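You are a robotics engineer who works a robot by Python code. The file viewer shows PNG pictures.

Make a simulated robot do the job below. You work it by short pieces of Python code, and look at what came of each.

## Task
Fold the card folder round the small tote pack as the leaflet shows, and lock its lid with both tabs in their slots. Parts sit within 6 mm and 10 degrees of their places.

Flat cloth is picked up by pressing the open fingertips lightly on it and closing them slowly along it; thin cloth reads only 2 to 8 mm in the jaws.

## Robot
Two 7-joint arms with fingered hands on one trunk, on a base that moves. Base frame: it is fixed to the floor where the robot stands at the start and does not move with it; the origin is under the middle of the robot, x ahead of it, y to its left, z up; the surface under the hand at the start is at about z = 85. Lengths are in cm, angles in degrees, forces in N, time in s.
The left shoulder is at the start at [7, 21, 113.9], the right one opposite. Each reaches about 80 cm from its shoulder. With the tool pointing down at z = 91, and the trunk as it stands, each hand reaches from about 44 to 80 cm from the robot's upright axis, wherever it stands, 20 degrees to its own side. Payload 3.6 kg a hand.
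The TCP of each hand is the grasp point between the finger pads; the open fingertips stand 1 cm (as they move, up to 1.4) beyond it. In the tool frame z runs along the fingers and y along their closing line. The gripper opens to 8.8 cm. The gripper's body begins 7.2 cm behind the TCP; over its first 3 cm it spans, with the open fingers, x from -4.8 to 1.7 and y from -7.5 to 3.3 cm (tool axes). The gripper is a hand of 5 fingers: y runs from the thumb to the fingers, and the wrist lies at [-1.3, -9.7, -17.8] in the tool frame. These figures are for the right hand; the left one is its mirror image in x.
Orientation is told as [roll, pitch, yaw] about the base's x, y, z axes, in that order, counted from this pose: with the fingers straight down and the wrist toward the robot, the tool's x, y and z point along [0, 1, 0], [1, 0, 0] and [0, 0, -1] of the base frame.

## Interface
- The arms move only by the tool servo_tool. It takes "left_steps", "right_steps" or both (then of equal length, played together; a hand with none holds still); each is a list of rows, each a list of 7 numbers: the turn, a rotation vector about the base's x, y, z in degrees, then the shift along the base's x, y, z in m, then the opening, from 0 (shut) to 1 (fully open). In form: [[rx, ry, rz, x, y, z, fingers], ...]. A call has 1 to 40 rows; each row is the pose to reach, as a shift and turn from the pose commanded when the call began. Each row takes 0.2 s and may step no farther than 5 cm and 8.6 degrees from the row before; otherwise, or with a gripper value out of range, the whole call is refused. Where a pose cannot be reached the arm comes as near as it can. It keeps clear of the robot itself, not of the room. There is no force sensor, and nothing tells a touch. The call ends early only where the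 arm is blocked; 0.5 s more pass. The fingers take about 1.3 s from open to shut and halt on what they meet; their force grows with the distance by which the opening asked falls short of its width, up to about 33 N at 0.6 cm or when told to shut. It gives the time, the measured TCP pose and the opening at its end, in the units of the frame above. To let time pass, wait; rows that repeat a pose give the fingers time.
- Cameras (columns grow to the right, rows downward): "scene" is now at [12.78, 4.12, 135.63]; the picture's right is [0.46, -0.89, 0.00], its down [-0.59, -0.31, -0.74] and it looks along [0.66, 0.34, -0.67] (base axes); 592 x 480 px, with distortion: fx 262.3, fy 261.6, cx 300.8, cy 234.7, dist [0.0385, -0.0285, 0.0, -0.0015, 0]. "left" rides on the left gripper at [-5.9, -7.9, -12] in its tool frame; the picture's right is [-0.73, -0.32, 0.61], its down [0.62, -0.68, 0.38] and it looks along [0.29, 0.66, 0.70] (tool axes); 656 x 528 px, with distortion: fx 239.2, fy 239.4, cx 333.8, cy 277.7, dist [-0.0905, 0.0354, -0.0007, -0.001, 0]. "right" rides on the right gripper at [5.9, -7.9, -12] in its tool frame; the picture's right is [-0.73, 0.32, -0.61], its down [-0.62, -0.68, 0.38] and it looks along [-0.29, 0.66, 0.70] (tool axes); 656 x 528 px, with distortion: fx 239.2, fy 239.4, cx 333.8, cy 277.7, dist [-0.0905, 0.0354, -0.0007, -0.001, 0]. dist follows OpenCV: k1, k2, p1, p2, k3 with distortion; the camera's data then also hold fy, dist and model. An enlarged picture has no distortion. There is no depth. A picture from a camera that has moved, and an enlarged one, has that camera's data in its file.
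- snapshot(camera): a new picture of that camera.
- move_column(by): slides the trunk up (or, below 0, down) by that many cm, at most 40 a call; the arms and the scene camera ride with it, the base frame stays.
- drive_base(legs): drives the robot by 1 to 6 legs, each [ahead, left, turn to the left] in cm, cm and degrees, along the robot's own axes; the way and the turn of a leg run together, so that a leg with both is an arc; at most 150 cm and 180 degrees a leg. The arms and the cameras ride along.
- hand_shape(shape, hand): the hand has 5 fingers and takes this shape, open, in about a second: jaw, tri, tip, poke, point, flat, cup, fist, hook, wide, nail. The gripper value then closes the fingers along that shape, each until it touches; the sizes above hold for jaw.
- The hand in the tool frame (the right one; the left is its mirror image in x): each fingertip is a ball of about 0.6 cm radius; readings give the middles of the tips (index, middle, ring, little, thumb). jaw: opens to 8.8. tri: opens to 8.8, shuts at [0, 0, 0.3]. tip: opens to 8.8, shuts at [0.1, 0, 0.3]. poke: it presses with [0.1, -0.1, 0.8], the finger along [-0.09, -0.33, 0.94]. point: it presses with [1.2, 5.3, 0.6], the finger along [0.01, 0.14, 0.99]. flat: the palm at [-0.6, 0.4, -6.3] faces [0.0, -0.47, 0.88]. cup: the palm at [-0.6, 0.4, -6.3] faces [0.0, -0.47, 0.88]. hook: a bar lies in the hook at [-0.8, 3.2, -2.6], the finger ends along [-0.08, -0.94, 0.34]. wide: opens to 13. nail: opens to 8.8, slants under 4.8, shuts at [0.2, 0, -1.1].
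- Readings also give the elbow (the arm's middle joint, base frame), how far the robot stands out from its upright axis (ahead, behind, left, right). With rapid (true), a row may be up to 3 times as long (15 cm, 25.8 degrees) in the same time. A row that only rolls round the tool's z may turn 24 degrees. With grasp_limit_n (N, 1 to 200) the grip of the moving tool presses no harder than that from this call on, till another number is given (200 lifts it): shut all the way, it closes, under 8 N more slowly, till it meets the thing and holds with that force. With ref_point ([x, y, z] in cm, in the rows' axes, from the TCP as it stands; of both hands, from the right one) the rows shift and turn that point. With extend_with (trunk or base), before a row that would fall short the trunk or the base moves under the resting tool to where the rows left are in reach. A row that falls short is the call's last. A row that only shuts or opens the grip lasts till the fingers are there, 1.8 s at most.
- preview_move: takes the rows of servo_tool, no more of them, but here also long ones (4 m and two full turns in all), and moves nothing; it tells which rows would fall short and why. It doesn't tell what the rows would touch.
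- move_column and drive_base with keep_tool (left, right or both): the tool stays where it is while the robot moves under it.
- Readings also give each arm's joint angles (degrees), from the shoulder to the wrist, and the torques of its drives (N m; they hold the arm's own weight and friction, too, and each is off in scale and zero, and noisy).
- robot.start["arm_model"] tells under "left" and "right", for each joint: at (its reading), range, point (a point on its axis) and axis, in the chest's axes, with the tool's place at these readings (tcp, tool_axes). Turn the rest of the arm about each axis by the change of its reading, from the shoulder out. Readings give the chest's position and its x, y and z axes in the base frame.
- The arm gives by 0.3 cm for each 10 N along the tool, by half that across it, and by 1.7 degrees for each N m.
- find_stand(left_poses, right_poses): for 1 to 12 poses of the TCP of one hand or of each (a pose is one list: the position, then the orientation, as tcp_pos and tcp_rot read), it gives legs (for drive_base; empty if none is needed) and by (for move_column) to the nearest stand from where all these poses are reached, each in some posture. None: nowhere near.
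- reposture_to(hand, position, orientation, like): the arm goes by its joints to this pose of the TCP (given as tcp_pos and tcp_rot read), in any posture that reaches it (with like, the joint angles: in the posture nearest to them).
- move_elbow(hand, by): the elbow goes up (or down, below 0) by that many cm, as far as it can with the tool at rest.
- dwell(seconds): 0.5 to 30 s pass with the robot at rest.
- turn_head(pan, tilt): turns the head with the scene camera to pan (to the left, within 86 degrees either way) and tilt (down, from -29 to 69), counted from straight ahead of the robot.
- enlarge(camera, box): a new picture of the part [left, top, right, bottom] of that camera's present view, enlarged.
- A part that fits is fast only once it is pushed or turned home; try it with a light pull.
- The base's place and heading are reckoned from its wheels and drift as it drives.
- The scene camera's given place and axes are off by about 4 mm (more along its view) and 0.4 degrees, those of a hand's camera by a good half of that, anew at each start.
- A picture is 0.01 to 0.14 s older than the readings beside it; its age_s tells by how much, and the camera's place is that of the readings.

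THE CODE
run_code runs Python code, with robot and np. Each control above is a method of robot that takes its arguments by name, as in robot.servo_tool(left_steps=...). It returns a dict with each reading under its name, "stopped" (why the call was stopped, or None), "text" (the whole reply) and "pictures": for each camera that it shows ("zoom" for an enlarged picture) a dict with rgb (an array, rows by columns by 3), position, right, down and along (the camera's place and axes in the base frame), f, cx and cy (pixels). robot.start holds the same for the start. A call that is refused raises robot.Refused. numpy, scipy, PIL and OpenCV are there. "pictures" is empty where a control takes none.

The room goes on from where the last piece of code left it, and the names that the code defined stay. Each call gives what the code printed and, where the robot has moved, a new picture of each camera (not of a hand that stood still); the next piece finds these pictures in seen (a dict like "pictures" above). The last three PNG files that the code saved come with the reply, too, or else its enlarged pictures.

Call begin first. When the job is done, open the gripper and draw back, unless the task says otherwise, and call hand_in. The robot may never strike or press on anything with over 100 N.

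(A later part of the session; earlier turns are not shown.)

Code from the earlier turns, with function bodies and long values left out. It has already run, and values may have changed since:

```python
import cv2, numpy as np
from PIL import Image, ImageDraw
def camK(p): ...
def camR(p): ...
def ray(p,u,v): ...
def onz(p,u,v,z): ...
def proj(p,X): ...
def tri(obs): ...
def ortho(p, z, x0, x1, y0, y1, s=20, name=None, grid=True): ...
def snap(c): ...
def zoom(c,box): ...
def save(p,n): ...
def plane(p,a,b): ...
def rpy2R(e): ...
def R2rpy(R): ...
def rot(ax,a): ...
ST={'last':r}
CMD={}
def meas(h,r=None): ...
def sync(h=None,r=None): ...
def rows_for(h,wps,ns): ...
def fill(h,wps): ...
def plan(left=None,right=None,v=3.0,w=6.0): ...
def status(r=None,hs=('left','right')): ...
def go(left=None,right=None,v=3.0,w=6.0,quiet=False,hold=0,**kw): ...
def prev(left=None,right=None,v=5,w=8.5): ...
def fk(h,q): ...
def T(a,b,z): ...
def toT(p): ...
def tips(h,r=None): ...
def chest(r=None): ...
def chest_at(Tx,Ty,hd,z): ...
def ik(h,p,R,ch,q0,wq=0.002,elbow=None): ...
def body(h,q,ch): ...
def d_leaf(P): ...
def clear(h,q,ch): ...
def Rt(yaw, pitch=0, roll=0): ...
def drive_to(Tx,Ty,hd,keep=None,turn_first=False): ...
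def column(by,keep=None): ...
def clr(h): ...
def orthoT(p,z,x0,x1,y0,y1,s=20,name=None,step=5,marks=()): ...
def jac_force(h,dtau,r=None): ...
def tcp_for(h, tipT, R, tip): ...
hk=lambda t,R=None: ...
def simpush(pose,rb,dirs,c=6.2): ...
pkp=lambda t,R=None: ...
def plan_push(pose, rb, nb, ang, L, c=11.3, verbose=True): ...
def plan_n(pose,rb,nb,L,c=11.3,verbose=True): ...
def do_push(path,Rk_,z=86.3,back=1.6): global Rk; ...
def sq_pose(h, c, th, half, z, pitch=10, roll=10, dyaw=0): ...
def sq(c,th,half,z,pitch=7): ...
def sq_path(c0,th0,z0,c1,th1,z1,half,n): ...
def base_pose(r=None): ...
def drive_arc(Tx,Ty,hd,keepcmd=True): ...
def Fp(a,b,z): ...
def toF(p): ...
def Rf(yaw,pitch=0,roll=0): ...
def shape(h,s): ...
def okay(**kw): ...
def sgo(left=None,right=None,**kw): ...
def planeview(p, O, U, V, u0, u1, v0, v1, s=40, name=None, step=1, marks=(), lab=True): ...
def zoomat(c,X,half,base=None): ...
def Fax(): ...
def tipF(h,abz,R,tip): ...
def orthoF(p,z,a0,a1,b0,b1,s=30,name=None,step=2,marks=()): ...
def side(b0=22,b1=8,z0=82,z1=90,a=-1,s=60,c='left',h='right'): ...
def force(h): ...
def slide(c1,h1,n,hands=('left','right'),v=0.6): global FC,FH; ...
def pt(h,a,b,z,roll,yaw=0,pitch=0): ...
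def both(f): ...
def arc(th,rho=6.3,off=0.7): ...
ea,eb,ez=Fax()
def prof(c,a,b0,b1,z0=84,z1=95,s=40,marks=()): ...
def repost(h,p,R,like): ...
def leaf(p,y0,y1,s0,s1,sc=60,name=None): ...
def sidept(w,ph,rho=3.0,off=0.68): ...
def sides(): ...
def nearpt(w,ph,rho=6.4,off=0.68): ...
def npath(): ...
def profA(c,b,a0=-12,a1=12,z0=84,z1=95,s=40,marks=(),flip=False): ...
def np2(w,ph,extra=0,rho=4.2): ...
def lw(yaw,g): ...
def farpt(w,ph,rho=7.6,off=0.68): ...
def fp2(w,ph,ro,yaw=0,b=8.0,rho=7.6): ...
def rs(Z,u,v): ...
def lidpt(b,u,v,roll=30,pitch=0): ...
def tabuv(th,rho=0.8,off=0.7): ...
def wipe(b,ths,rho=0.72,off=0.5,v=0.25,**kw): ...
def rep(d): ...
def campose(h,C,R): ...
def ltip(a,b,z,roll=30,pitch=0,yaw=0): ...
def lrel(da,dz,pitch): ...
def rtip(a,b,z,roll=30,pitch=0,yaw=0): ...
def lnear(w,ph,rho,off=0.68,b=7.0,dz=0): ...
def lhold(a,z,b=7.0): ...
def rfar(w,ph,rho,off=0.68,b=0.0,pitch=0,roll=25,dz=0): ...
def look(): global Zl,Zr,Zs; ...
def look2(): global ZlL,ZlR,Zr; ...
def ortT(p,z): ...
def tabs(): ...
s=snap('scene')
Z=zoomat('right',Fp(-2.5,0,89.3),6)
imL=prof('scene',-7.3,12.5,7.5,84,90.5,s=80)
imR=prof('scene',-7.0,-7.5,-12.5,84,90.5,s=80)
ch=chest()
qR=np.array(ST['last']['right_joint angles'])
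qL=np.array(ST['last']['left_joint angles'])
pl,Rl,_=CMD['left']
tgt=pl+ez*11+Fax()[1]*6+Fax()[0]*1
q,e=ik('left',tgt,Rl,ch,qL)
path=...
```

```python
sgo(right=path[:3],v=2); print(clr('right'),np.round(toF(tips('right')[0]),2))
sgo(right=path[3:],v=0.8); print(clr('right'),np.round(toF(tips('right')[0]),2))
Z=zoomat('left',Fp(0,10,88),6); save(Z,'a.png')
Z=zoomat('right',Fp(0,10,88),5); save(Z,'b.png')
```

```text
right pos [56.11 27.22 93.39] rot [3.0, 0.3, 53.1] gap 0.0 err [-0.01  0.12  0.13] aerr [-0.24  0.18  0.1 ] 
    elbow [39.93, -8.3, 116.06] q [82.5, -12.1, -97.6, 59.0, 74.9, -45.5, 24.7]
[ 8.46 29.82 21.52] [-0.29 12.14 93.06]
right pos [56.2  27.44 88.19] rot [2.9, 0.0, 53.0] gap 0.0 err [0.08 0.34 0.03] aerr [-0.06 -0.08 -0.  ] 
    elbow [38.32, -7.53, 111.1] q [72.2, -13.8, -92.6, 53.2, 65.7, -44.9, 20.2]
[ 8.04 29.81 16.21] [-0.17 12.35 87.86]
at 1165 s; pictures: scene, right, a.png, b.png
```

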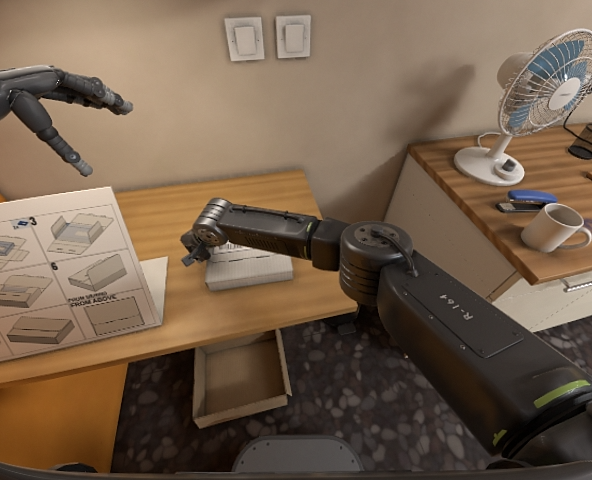

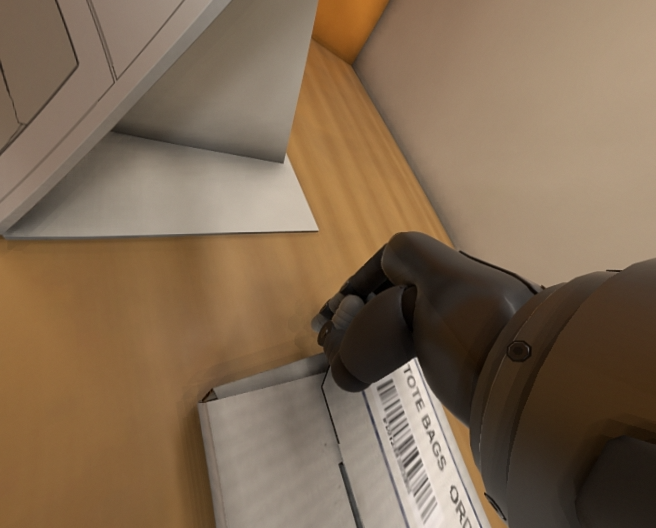

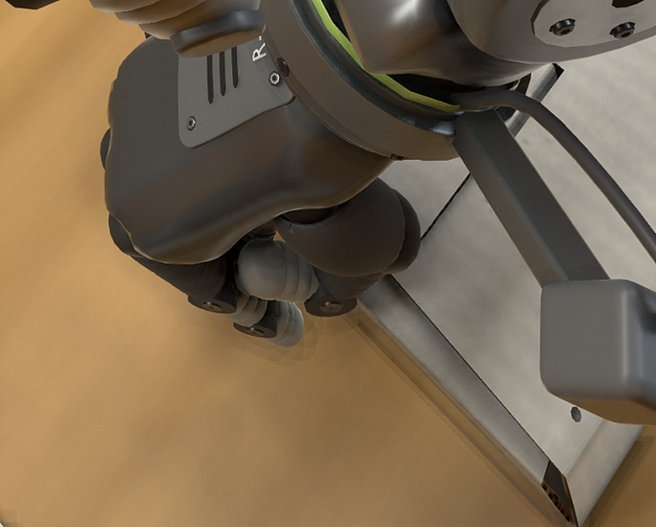

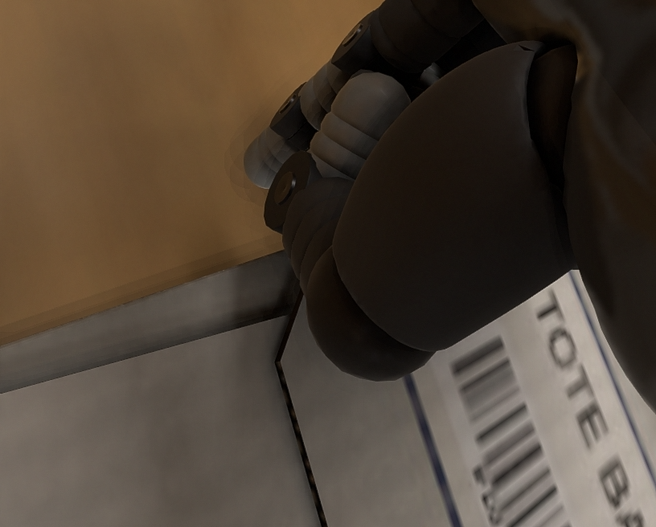

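```python
sgo(right=[rtip(-0.3,11.2,88.15,roll=3,yaw=45)],v=0.3,quiet=True)
sgo(right=[rtip(-0.3,10.0,88.15,roll=3,yaw=45)],v=0.12,quiet=True); print(np.round(toF(tips('right')[0]),2))
robot.dwell(seconds=8)
Z=zoomat('right',Fp(-4,9.5,88),5); save(Z,'a.png')
sgo(right=[rtip(-0.3,11.6,88.2,roll=3,yaw=45)],v=0.15,quiet=True)
sgo(right=[rtip(-0.3,11.8,93,roll=3,yaw=45),rtip(-0.5,6,95,roll=3,yaw=45),rtip(-2,-6,98,roll=10,yaw=25),(Fp(-4,-8,97),Rf(10,25,25))],v=2,quiet=True)
B=tabs(); Image.fromarray(np.hstack([np.array(B[0]['rgb']),cv2.resize(np.array(B[1]['rgb']),B[0]['rgb'].shape[1::-1])])).save('b.png')
imL=prof('scene',-7.3,12.5,7.5,84,90.5,s=80); Image.fromarray(imL).save('c.png')
```

```text
[-0.48 10.02 88.27]
at 1184 s; pictures: scene, right, a.png, b.png, c.png
```

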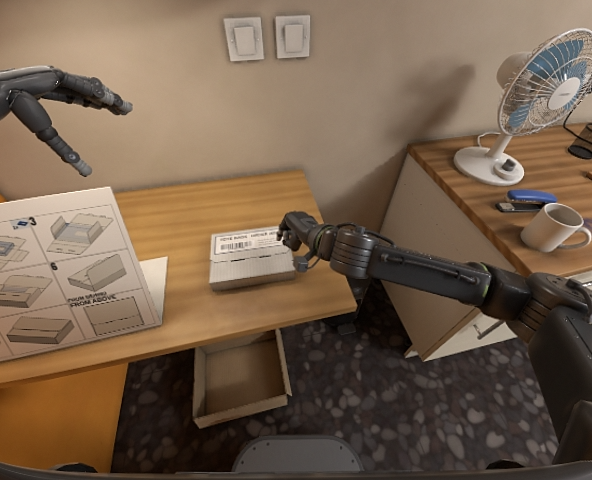

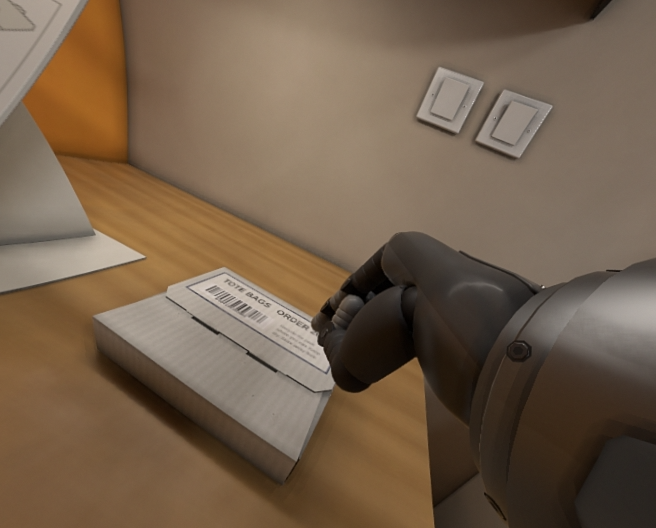

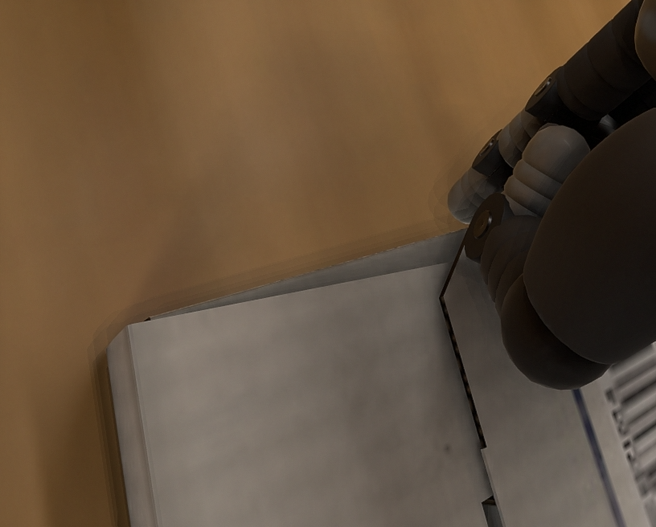

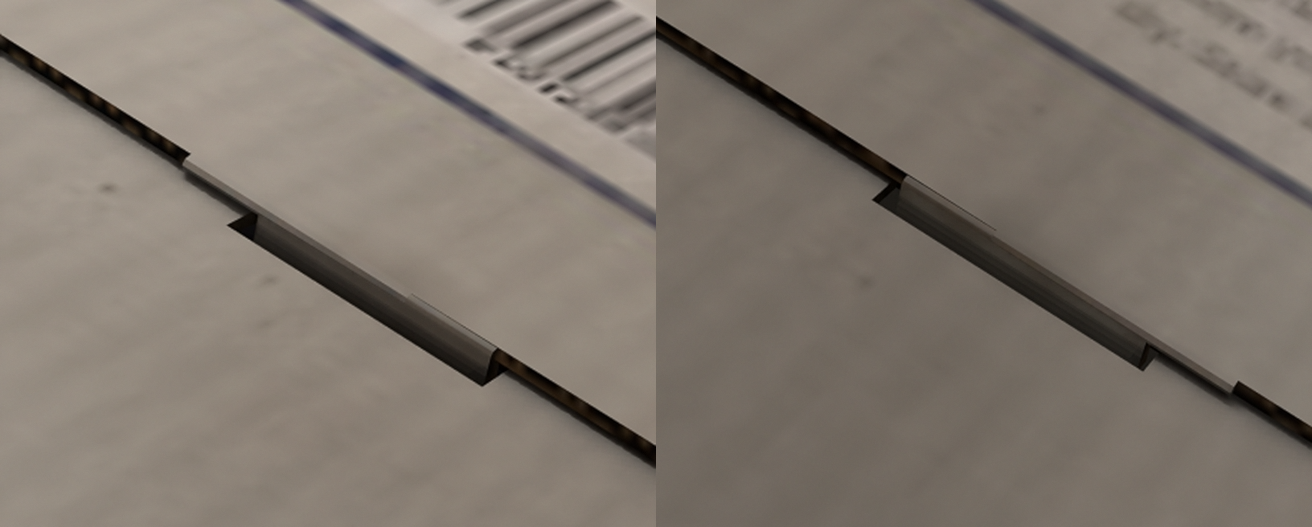

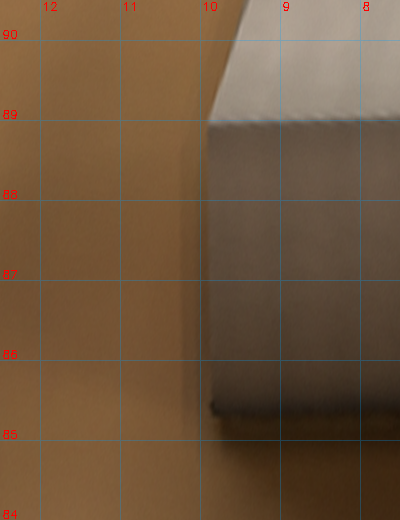

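```python
sgo(right=[(Fp(-6,-16,104),Rf(5,10,22)),(Fp(-6,-21,109.5),Rf(0,0,20))],v=2.5,quiet=True)
shape('right','jaw'); robot.dwell(seconds=30); status()
Z=zoomat('scene',Fp(0,0,88),13); save(Z,'a.png')
Z=zoomat('right',Fp(-0.5,-0.5,88),13); save(Z,'b.png')
Z=zoomat('right',Fp(-2.5,-0.5,89.3),6); save(Z,'c.png')
```

```text
left pos [ 48.98  27.13 124.71] rot [-25.1, -19.9, -15.6] gap 8.22 err [ 0.02 -0.13 -0.04] aerr [-0.06  0.12  0.27] 
    elbow [16.92, 55.15, 121.96] q [91.7, 84.6, -58.5, 123.1, 103.5, -55.8, 33.2]
right pos [ 54.98  -6.03 109.76] rot [19.9, 0.4, 8.2] gap 7.84 err [0.02 0.13 0.26] aerr [-0.16  0.38  0.2 ] 
    elbow [31.99, -39.03, 118.41] q [82.7, 49.7, -69.8, 117.1, 69.8, -70.5, 65.7]
at 1218 s; pictures: scene, right, a.png, b.png, c.png
```

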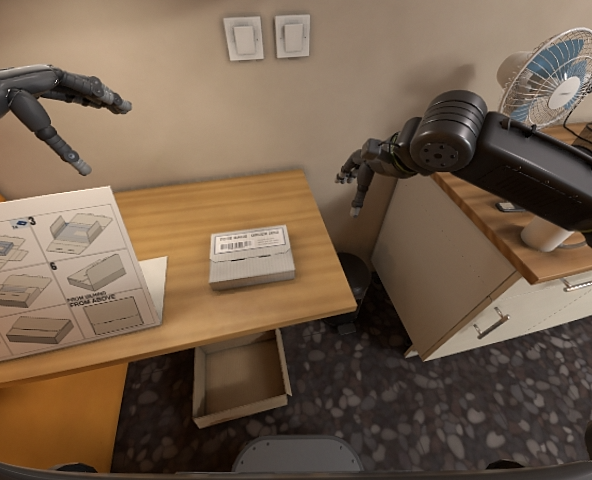

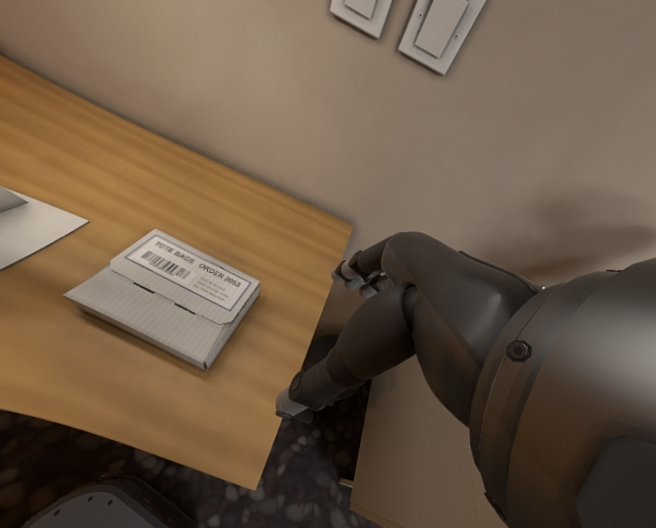

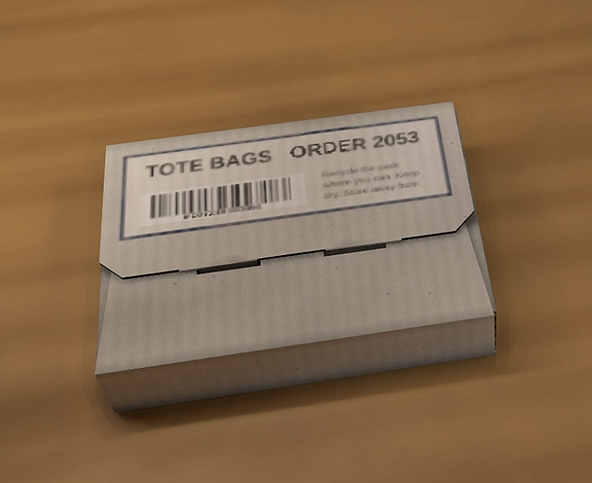

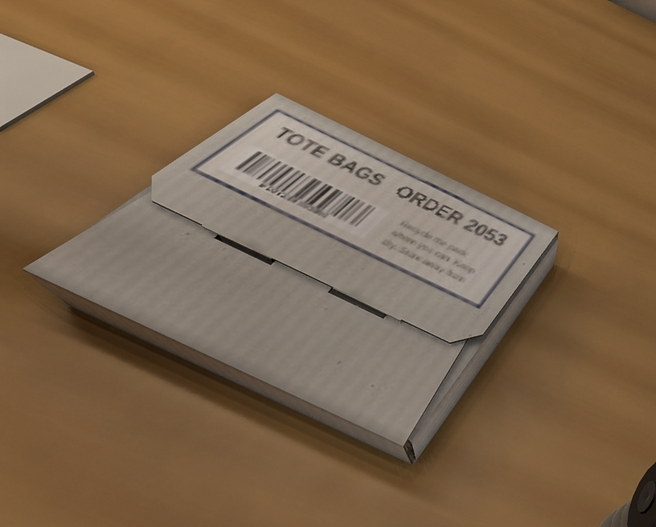

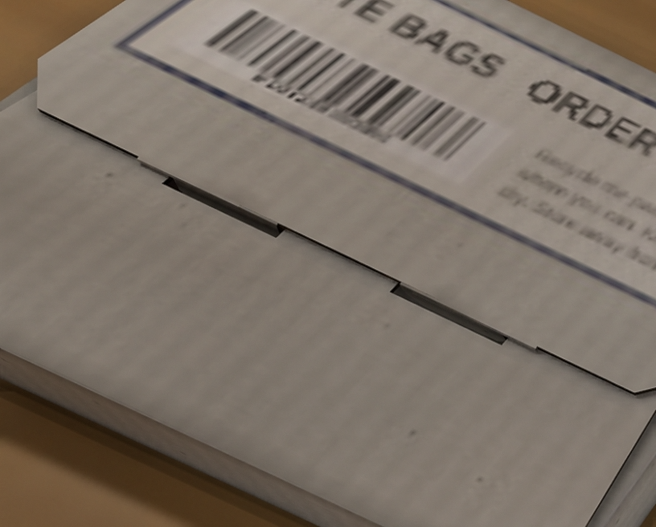

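Request:
hand_in()

```text
Handed in.
```

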